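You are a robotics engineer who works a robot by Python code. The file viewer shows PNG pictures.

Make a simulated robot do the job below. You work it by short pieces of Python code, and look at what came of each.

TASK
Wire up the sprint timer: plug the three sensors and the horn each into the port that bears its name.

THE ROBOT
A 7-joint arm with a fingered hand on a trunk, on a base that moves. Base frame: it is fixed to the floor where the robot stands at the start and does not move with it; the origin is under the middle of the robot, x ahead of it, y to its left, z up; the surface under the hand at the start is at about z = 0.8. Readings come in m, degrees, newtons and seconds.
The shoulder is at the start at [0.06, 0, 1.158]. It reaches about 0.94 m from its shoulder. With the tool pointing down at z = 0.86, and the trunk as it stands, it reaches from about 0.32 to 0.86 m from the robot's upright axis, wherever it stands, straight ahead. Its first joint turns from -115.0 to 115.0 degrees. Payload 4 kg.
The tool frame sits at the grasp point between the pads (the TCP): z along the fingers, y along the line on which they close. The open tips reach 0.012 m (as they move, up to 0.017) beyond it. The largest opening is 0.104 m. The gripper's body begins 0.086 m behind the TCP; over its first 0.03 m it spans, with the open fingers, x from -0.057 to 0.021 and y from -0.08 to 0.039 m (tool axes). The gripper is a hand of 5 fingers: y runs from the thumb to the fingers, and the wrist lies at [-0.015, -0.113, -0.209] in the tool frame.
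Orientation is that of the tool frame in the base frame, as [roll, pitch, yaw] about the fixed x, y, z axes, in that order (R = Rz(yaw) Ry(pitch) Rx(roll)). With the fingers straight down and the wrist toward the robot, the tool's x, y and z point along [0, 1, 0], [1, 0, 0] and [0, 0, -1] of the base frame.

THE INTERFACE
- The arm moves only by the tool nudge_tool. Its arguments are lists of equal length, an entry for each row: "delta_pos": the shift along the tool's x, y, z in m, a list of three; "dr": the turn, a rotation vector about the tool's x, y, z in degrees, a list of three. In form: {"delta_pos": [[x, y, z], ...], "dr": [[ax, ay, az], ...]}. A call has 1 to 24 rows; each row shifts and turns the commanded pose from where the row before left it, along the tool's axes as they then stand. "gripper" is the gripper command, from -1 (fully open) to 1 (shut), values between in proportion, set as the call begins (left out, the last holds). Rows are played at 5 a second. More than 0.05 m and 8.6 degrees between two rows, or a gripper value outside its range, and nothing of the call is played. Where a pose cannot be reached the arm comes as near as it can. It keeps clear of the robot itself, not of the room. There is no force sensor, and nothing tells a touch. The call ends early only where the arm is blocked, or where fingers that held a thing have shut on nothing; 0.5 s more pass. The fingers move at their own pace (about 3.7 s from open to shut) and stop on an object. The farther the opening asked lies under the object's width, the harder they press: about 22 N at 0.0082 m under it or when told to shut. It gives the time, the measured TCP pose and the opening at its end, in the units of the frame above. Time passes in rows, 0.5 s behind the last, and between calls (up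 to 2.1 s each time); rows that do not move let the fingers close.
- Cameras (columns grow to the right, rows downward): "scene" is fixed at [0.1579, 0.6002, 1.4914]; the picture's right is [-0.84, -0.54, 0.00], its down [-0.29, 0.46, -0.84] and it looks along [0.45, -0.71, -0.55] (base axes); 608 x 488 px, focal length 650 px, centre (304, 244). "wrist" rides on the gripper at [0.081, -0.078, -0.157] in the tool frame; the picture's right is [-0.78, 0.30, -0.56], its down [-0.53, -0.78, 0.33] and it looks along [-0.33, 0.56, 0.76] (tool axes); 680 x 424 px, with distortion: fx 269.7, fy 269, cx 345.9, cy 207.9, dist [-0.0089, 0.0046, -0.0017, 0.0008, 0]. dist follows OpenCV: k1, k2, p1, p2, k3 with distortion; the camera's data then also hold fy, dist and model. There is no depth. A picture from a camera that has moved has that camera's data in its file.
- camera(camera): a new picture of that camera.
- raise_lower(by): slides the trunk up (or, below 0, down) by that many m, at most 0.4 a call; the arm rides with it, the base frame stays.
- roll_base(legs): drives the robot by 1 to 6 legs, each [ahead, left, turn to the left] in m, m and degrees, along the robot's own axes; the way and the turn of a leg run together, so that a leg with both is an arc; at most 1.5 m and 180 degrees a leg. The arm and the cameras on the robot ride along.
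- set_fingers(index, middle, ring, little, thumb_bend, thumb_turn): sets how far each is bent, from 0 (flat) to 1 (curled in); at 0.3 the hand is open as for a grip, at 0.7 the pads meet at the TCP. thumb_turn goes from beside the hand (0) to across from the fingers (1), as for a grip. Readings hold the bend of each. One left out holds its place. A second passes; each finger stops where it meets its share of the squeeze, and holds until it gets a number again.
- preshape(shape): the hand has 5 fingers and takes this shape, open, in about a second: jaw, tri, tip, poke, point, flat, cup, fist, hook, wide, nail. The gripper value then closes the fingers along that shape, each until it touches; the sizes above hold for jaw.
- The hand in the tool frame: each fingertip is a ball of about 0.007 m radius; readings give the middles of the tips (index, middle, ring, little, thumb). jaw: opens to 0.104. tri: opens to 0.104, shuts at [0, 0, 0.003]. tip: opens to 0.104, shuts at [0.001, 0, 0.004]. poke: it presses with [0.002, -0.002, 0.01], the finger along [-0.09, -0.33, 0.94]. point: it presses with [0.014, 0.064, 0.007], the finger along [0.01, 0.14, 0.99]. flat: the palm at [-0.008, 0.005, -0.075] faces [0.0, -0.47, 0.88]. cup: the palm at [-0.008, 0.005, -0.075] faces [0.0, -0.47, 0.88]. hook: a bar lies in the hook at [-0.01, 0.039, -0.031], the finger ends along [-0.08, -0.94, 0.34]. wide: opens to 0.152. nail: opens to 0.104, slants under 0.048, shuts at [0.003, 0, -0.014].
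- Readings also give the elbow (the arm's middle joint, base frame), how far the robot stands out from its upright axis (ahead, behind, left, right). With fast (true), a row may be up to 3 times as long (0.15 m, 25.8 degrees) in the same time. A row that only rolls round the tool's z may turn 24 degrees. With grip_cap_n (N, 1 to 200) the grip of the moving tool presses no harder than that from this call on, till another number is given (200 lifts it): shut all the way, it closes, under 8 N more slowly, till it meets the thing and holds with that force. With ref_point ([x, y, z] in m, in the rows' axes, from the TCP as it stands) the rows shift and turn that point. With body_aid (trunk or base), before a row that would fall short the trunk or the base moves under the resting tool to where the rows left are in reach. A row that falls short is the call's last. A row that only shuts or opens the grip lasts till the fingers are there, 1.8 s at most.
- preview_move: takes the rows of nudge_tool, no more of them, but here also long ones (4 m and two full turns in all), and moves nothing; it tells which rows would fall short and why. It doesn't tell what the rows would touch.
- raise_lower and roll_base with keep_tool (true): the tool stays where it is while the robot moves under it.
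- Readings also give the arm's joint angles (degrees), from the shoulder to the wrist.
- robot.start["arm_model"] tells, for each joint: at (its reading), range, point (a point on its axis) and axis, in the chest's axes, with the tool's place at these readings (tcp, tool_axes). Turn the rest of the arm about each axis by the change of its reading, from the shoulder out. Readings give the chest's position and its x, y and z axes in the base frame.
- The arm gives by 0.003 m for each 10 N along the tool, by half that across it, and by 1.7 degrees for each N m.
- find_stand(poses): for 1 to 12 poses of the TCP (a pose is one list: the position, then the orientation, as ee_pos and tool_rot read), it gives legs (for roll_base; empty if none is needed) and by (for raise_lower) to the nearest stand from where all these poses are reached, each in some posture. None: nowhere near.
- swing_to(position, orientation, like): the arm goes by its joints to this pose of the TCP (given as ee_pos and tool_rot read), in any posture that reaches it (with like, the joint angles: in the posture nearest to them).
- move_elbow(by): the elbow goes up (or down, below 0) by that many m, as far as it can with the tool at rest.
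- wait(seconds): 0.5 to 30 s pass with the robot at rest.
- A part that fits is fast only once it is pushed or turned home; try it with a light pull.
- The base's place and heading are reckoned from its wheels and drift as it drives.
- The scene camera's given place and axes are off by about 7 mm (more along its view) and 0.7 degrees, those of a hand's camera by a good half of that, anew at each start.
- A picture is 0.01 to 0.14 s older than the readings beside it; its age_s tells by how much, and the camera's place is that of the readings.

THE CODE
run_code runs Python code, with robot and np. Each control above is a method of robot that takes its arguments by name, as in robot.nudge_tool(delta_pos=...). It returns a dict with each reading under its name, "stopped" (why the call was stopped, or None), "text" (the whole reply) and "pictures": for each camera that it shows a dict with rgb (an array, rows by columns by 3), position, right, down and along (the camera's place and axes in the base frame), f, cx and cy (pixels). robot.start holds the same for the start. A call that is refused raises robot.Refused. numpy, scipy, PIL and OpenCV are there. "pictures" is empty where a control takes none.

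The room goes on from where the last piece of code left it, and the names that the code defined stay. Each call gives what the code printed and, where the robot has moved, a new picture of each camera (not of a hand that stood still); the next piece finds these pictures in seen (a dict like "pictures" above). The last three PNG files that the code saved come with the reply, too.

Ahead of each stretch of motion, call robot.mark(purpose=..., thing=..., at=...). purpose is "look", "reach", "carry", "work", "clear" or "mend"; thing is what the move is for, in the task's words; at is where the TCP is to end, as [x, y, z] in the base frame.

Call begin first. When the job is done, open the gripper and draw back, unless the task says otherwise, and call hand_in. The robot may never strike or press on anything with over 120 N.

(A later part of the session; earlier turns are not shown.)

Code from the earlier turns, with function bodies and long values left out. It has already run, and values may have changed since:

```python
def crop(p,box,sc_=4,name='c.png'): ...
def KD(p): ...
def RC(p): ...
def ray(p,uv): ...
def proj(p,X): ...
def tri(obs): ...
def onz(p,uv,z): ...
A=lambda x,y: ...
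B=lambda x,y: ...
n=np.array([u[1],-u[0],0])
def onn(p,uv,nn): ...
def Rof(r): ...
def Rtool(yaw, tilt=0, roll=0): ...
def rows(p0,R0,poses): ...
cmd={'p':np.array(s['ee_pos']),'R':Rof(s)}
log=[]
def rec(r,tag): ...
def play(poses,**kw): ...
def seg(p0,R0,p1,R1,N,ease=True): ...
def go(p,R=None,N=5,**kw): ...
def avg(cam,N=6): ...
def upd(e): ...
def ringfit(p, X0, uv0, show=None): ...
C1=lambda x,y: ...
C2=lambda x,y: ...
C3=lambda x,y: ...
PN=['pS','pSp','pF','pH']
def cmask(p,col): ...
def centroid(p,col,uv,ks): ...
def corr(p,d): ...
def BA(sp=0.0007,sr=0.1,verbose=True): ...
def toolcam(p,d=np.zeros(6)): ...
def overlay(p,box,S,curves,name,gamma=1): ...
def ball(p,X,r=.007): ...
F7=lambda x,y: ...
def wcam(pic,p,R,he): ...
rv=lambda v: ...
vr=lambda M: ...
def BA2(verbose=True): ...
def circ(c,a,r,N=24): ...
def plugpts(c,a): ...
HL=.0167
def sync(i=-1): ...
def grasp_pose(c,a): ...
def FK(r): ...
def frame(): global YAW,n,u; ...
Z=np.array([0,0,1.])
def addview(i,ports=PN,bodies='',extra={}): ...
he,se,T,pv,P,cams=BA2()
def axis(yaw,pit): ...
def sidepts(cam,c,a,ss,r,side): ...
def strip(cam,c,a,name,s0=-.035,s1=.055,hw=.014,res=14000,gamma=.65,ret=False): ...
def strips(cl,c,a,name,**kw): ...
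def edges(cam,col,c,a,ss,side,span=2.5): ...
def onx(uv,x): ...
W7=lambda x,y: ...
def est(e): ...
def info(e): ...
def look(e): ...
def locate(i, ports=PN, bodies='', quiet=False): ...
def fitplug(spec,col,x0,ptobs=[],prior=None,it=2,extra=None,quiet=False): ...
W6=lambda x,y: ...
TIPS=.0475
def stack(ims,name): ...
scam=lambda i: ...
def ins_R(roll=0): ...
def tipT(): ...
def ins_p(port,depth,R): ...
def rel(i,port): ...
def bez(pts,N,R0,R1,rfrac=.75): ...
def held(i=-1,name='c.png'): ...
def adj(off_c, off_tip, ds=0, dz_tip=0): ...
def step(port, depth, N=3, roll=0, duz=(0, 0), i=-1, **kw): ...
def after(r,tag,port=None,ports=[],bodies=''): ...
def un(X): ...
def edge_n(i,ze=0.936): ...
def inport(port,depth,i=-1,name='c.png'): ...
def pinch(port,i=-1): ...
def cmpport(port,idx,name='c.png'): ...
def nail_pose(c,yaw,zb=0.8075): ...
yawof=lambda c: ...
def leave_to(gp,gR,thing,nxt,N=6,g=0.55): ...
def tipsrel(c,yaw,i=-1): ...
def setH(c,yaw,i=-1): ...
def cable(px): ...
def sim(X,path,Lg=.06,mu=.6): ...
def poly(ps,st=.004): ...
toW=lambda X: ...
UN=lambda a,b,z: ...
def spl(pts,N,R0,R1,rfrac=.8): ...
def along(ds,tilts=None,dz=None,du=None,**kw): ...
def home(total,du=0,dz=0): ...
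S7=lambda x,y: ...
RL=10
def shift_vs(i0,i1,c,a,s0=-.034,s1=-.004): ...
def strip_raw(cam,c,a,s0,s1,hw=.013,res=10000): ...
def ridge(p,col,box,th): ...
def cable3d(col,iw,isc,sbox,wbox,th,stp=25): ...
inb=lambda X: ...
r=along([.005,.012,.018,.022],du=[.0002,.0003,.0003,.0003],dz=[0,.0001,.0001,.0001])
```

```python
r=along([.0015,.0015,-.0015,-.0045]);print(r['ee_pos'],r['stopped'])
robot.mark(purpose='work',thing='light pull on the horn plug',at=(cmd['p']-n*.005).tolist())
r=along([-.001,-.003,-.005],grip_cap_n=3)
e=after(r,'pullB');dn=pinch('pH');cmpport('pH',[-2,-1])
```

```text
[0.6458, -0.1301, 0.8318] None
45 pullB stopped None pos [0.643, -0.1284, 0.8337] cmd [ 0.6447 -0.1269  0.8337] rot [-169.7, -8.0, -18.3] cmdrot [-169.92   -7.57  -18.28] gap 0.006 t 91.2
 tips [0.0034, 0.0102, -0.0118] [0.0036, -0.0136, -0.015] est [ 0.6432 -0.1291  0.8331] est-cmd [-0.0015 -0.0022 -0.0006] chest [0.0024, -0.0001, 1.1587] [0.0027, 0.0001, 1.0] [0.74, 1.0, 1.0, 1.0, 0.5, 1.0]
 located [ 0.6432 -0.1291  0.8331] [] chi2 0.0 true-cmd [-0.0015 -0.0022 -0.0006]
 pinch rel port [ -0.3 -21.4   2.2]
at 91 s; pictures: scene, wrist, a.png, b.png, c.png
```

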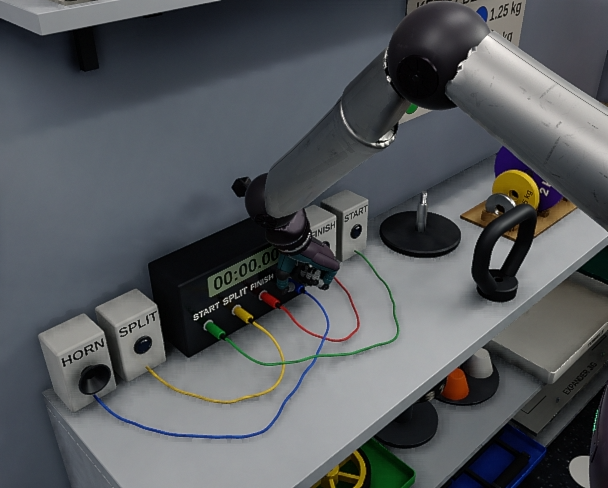

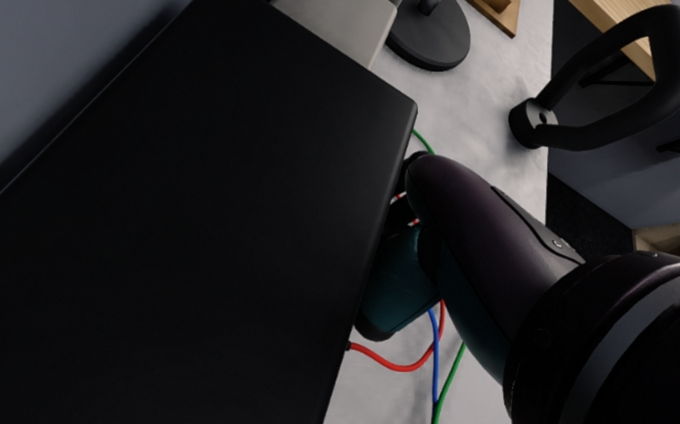

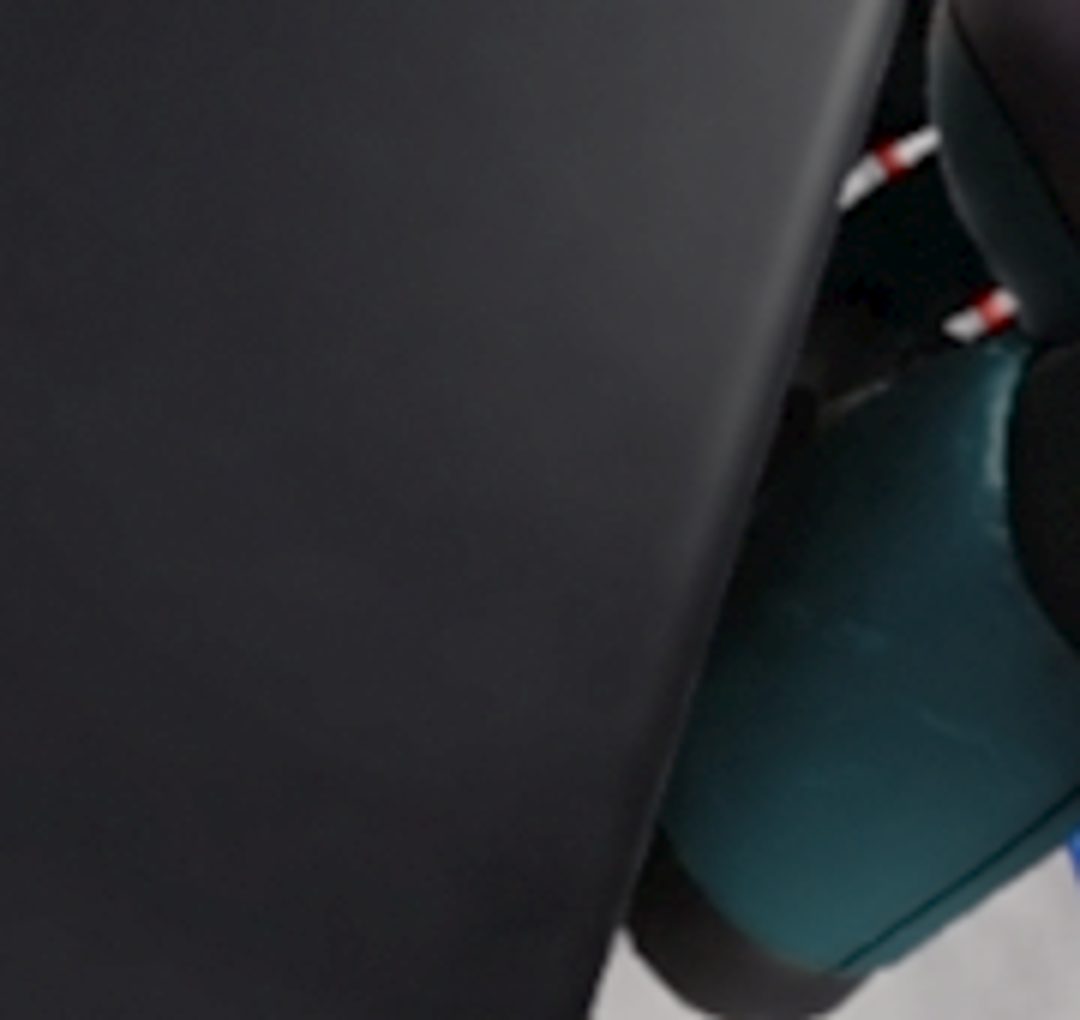

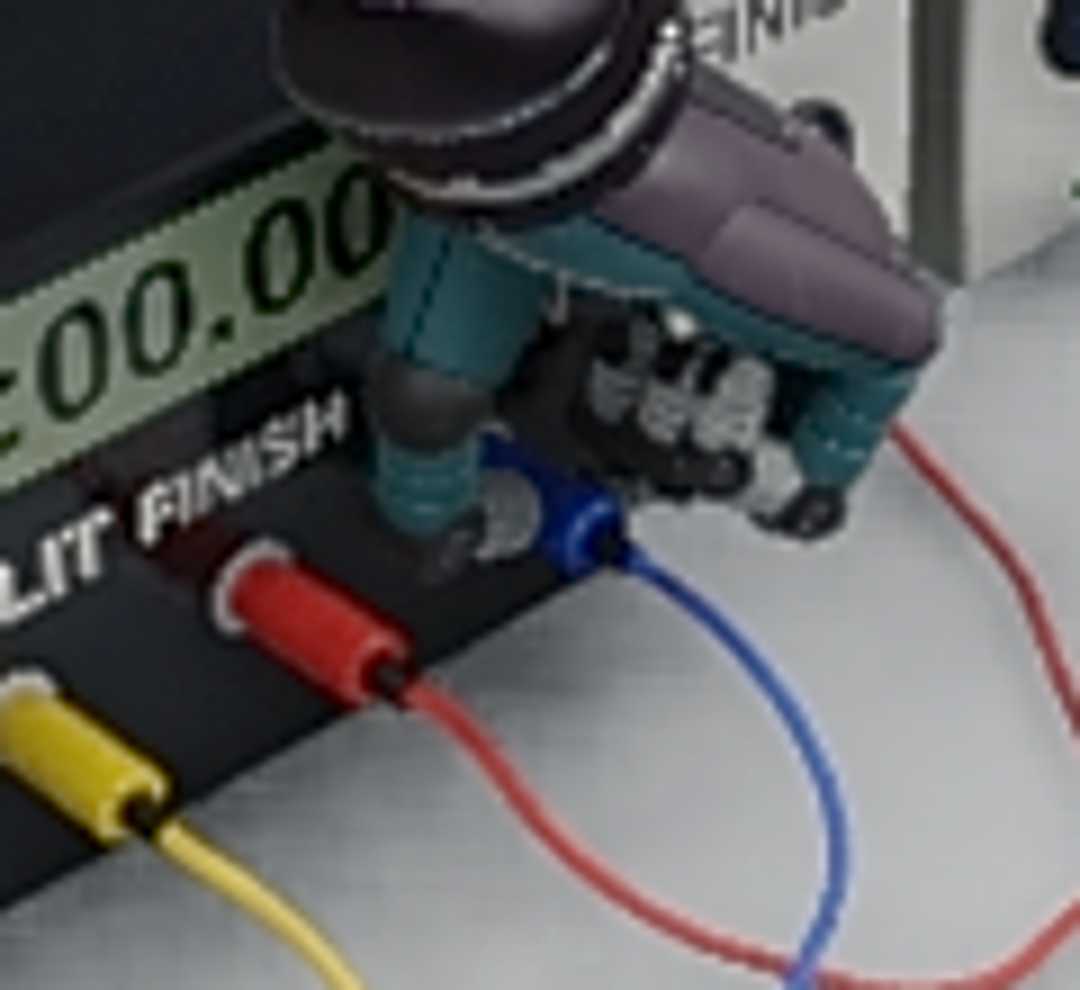

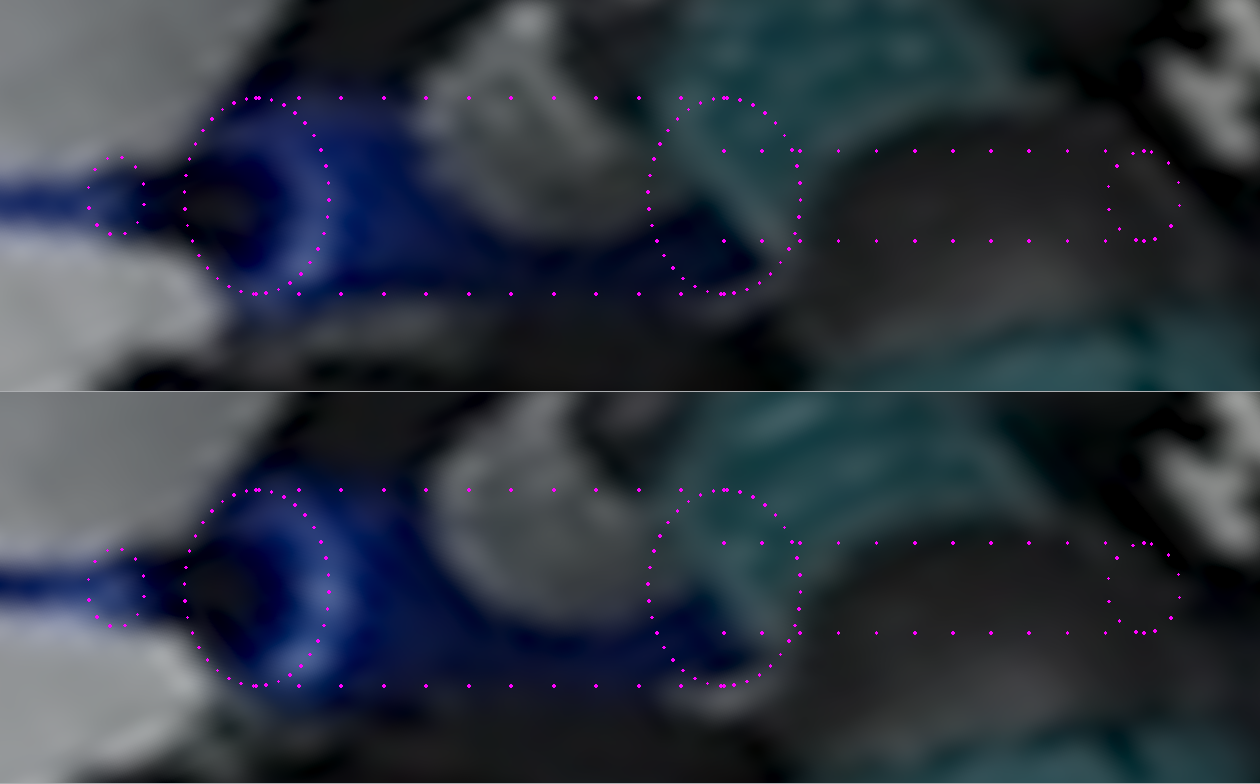

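```python
c0=cmd['p'].copy();R0=cmd['R'].copy();up=c0+Z*.034-n*.022;endp=UN(-.135,-.145,.93)
robot.mark(purpose='clear',thing='plug of the horn',at=endp.tolist())
r=play([(c0,R0),(c0,R0),(c0+Z*.007-n*.002,R0),(c0+Z*.02-n*.01,R0),(up,R0)],gripper=.56);print(r['stopped'])
r=play(bez([up,up+Z*.04-n*.04,endp],8,R0,Rtool(YAW,8,0)),gripper=-1,grip_cap_n=200)
e=rec(r,'end');upd(e);locate(-1,[],'');i=len(log)-1
stack([strip(cams[i],P[k]-n*HL,n,None,ret=True,res=10000) for k in PN],'a.png')
stack([strip(scam(i),P[k]-n*HL,n,None,ret=True,res=10000) for k in PN],'b.png')
overlay(e['s'],(20,170,430,460),3,[],'c.png',.9)
```

```text
None
46 end stopped None pos [0.5296, -0.073, 0.9302] cmd [ 0.5314 -0.0713  0.93  ] rot [-179.9, -8.4, -14.0] cmdrot [180.    -8.   -14.06] gap 0.0933 t 95.6
 located [ 0.5288 -0.0733  0.9303] [] chi2 0.0 true-cmd [-0.0025 -0.002   0.0003]
at 98 s; pictures: scene, wrist, a.png, b.png, c.png
```

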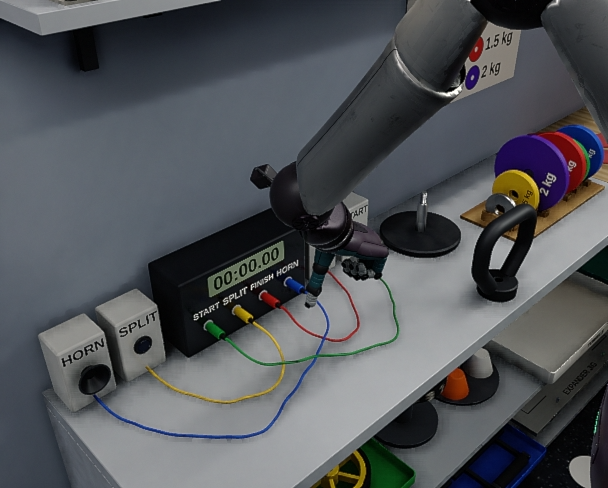

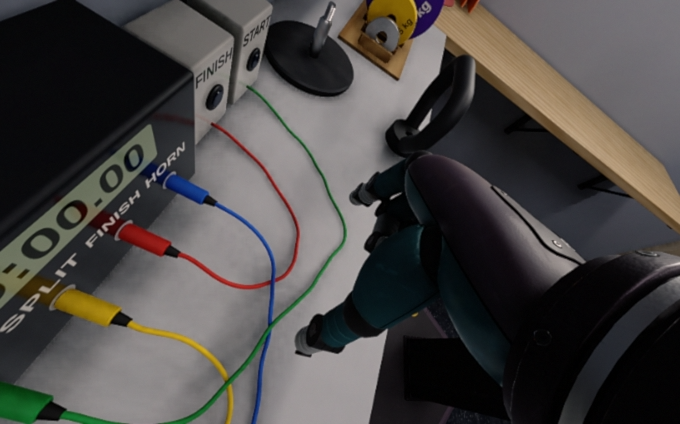

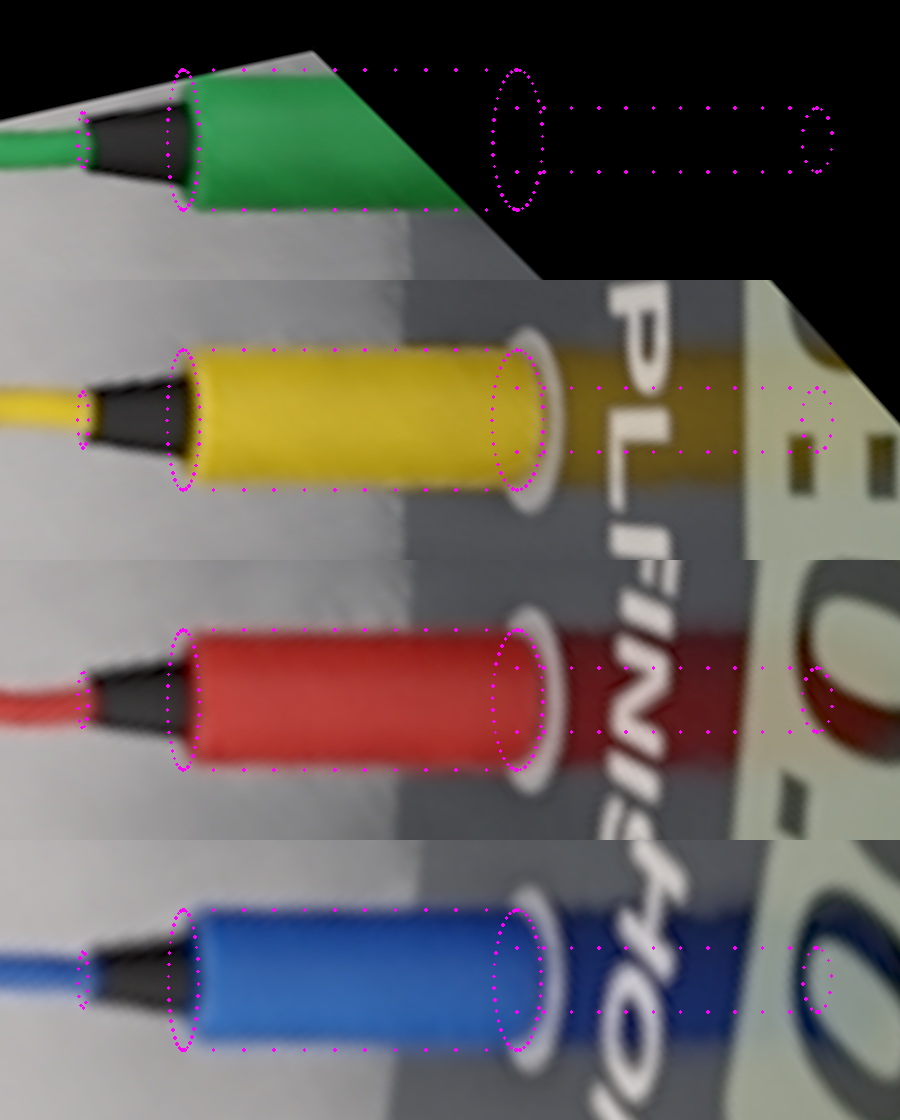

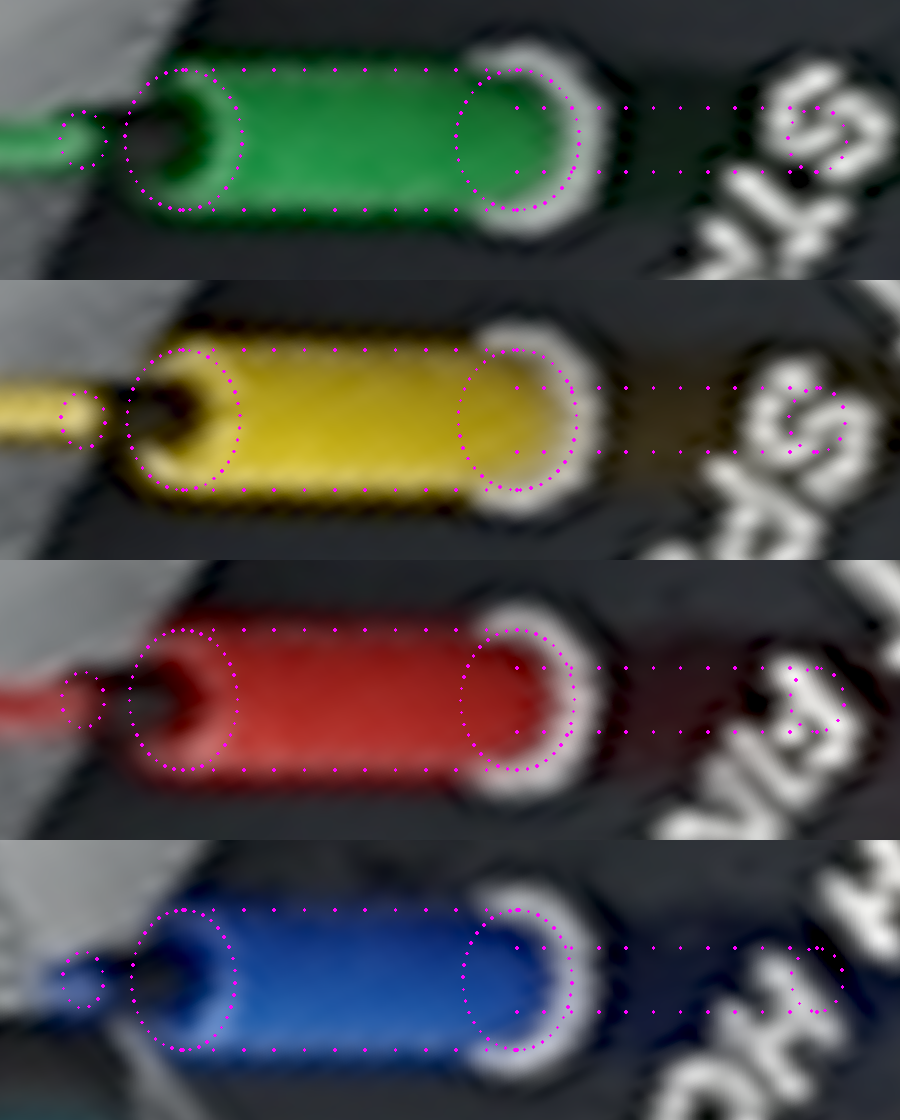

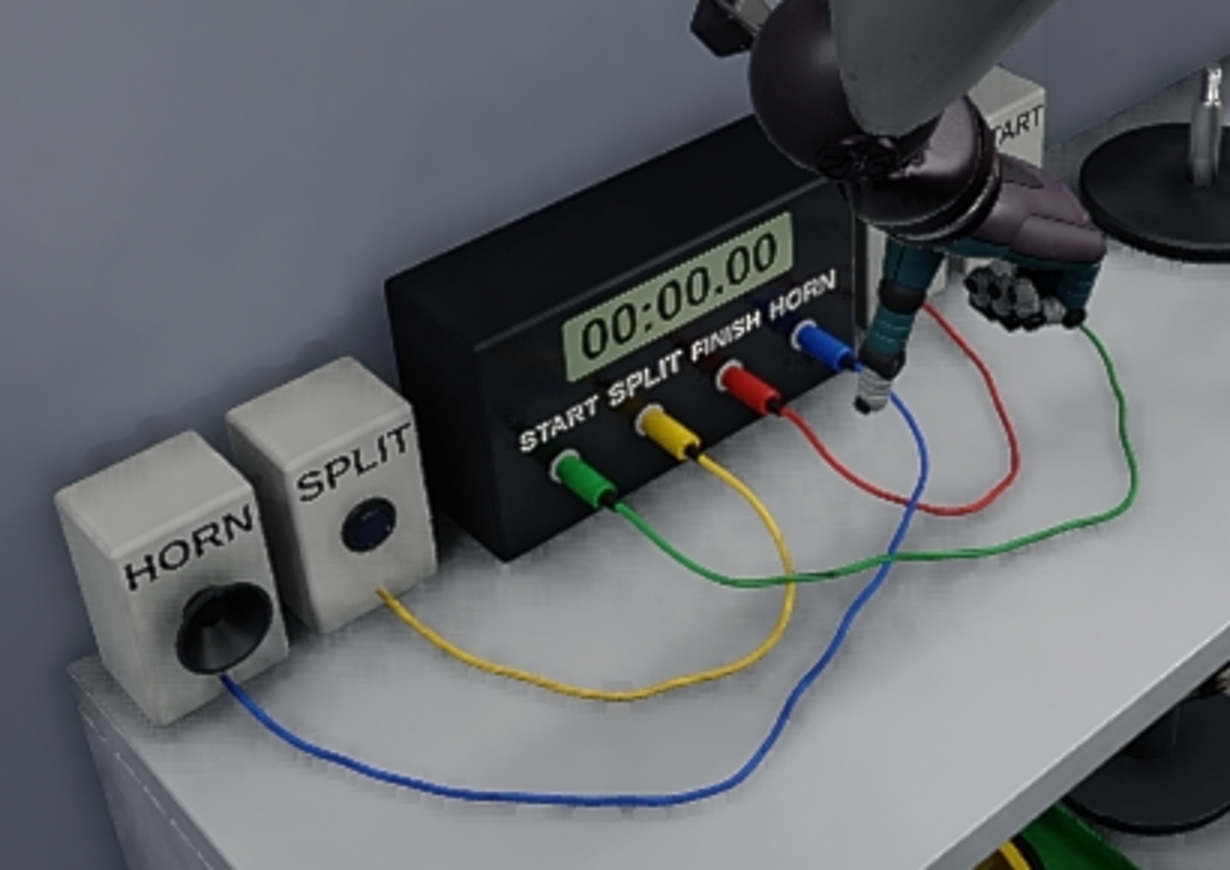

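Request:
hand_in()

```text
Handed in.
```

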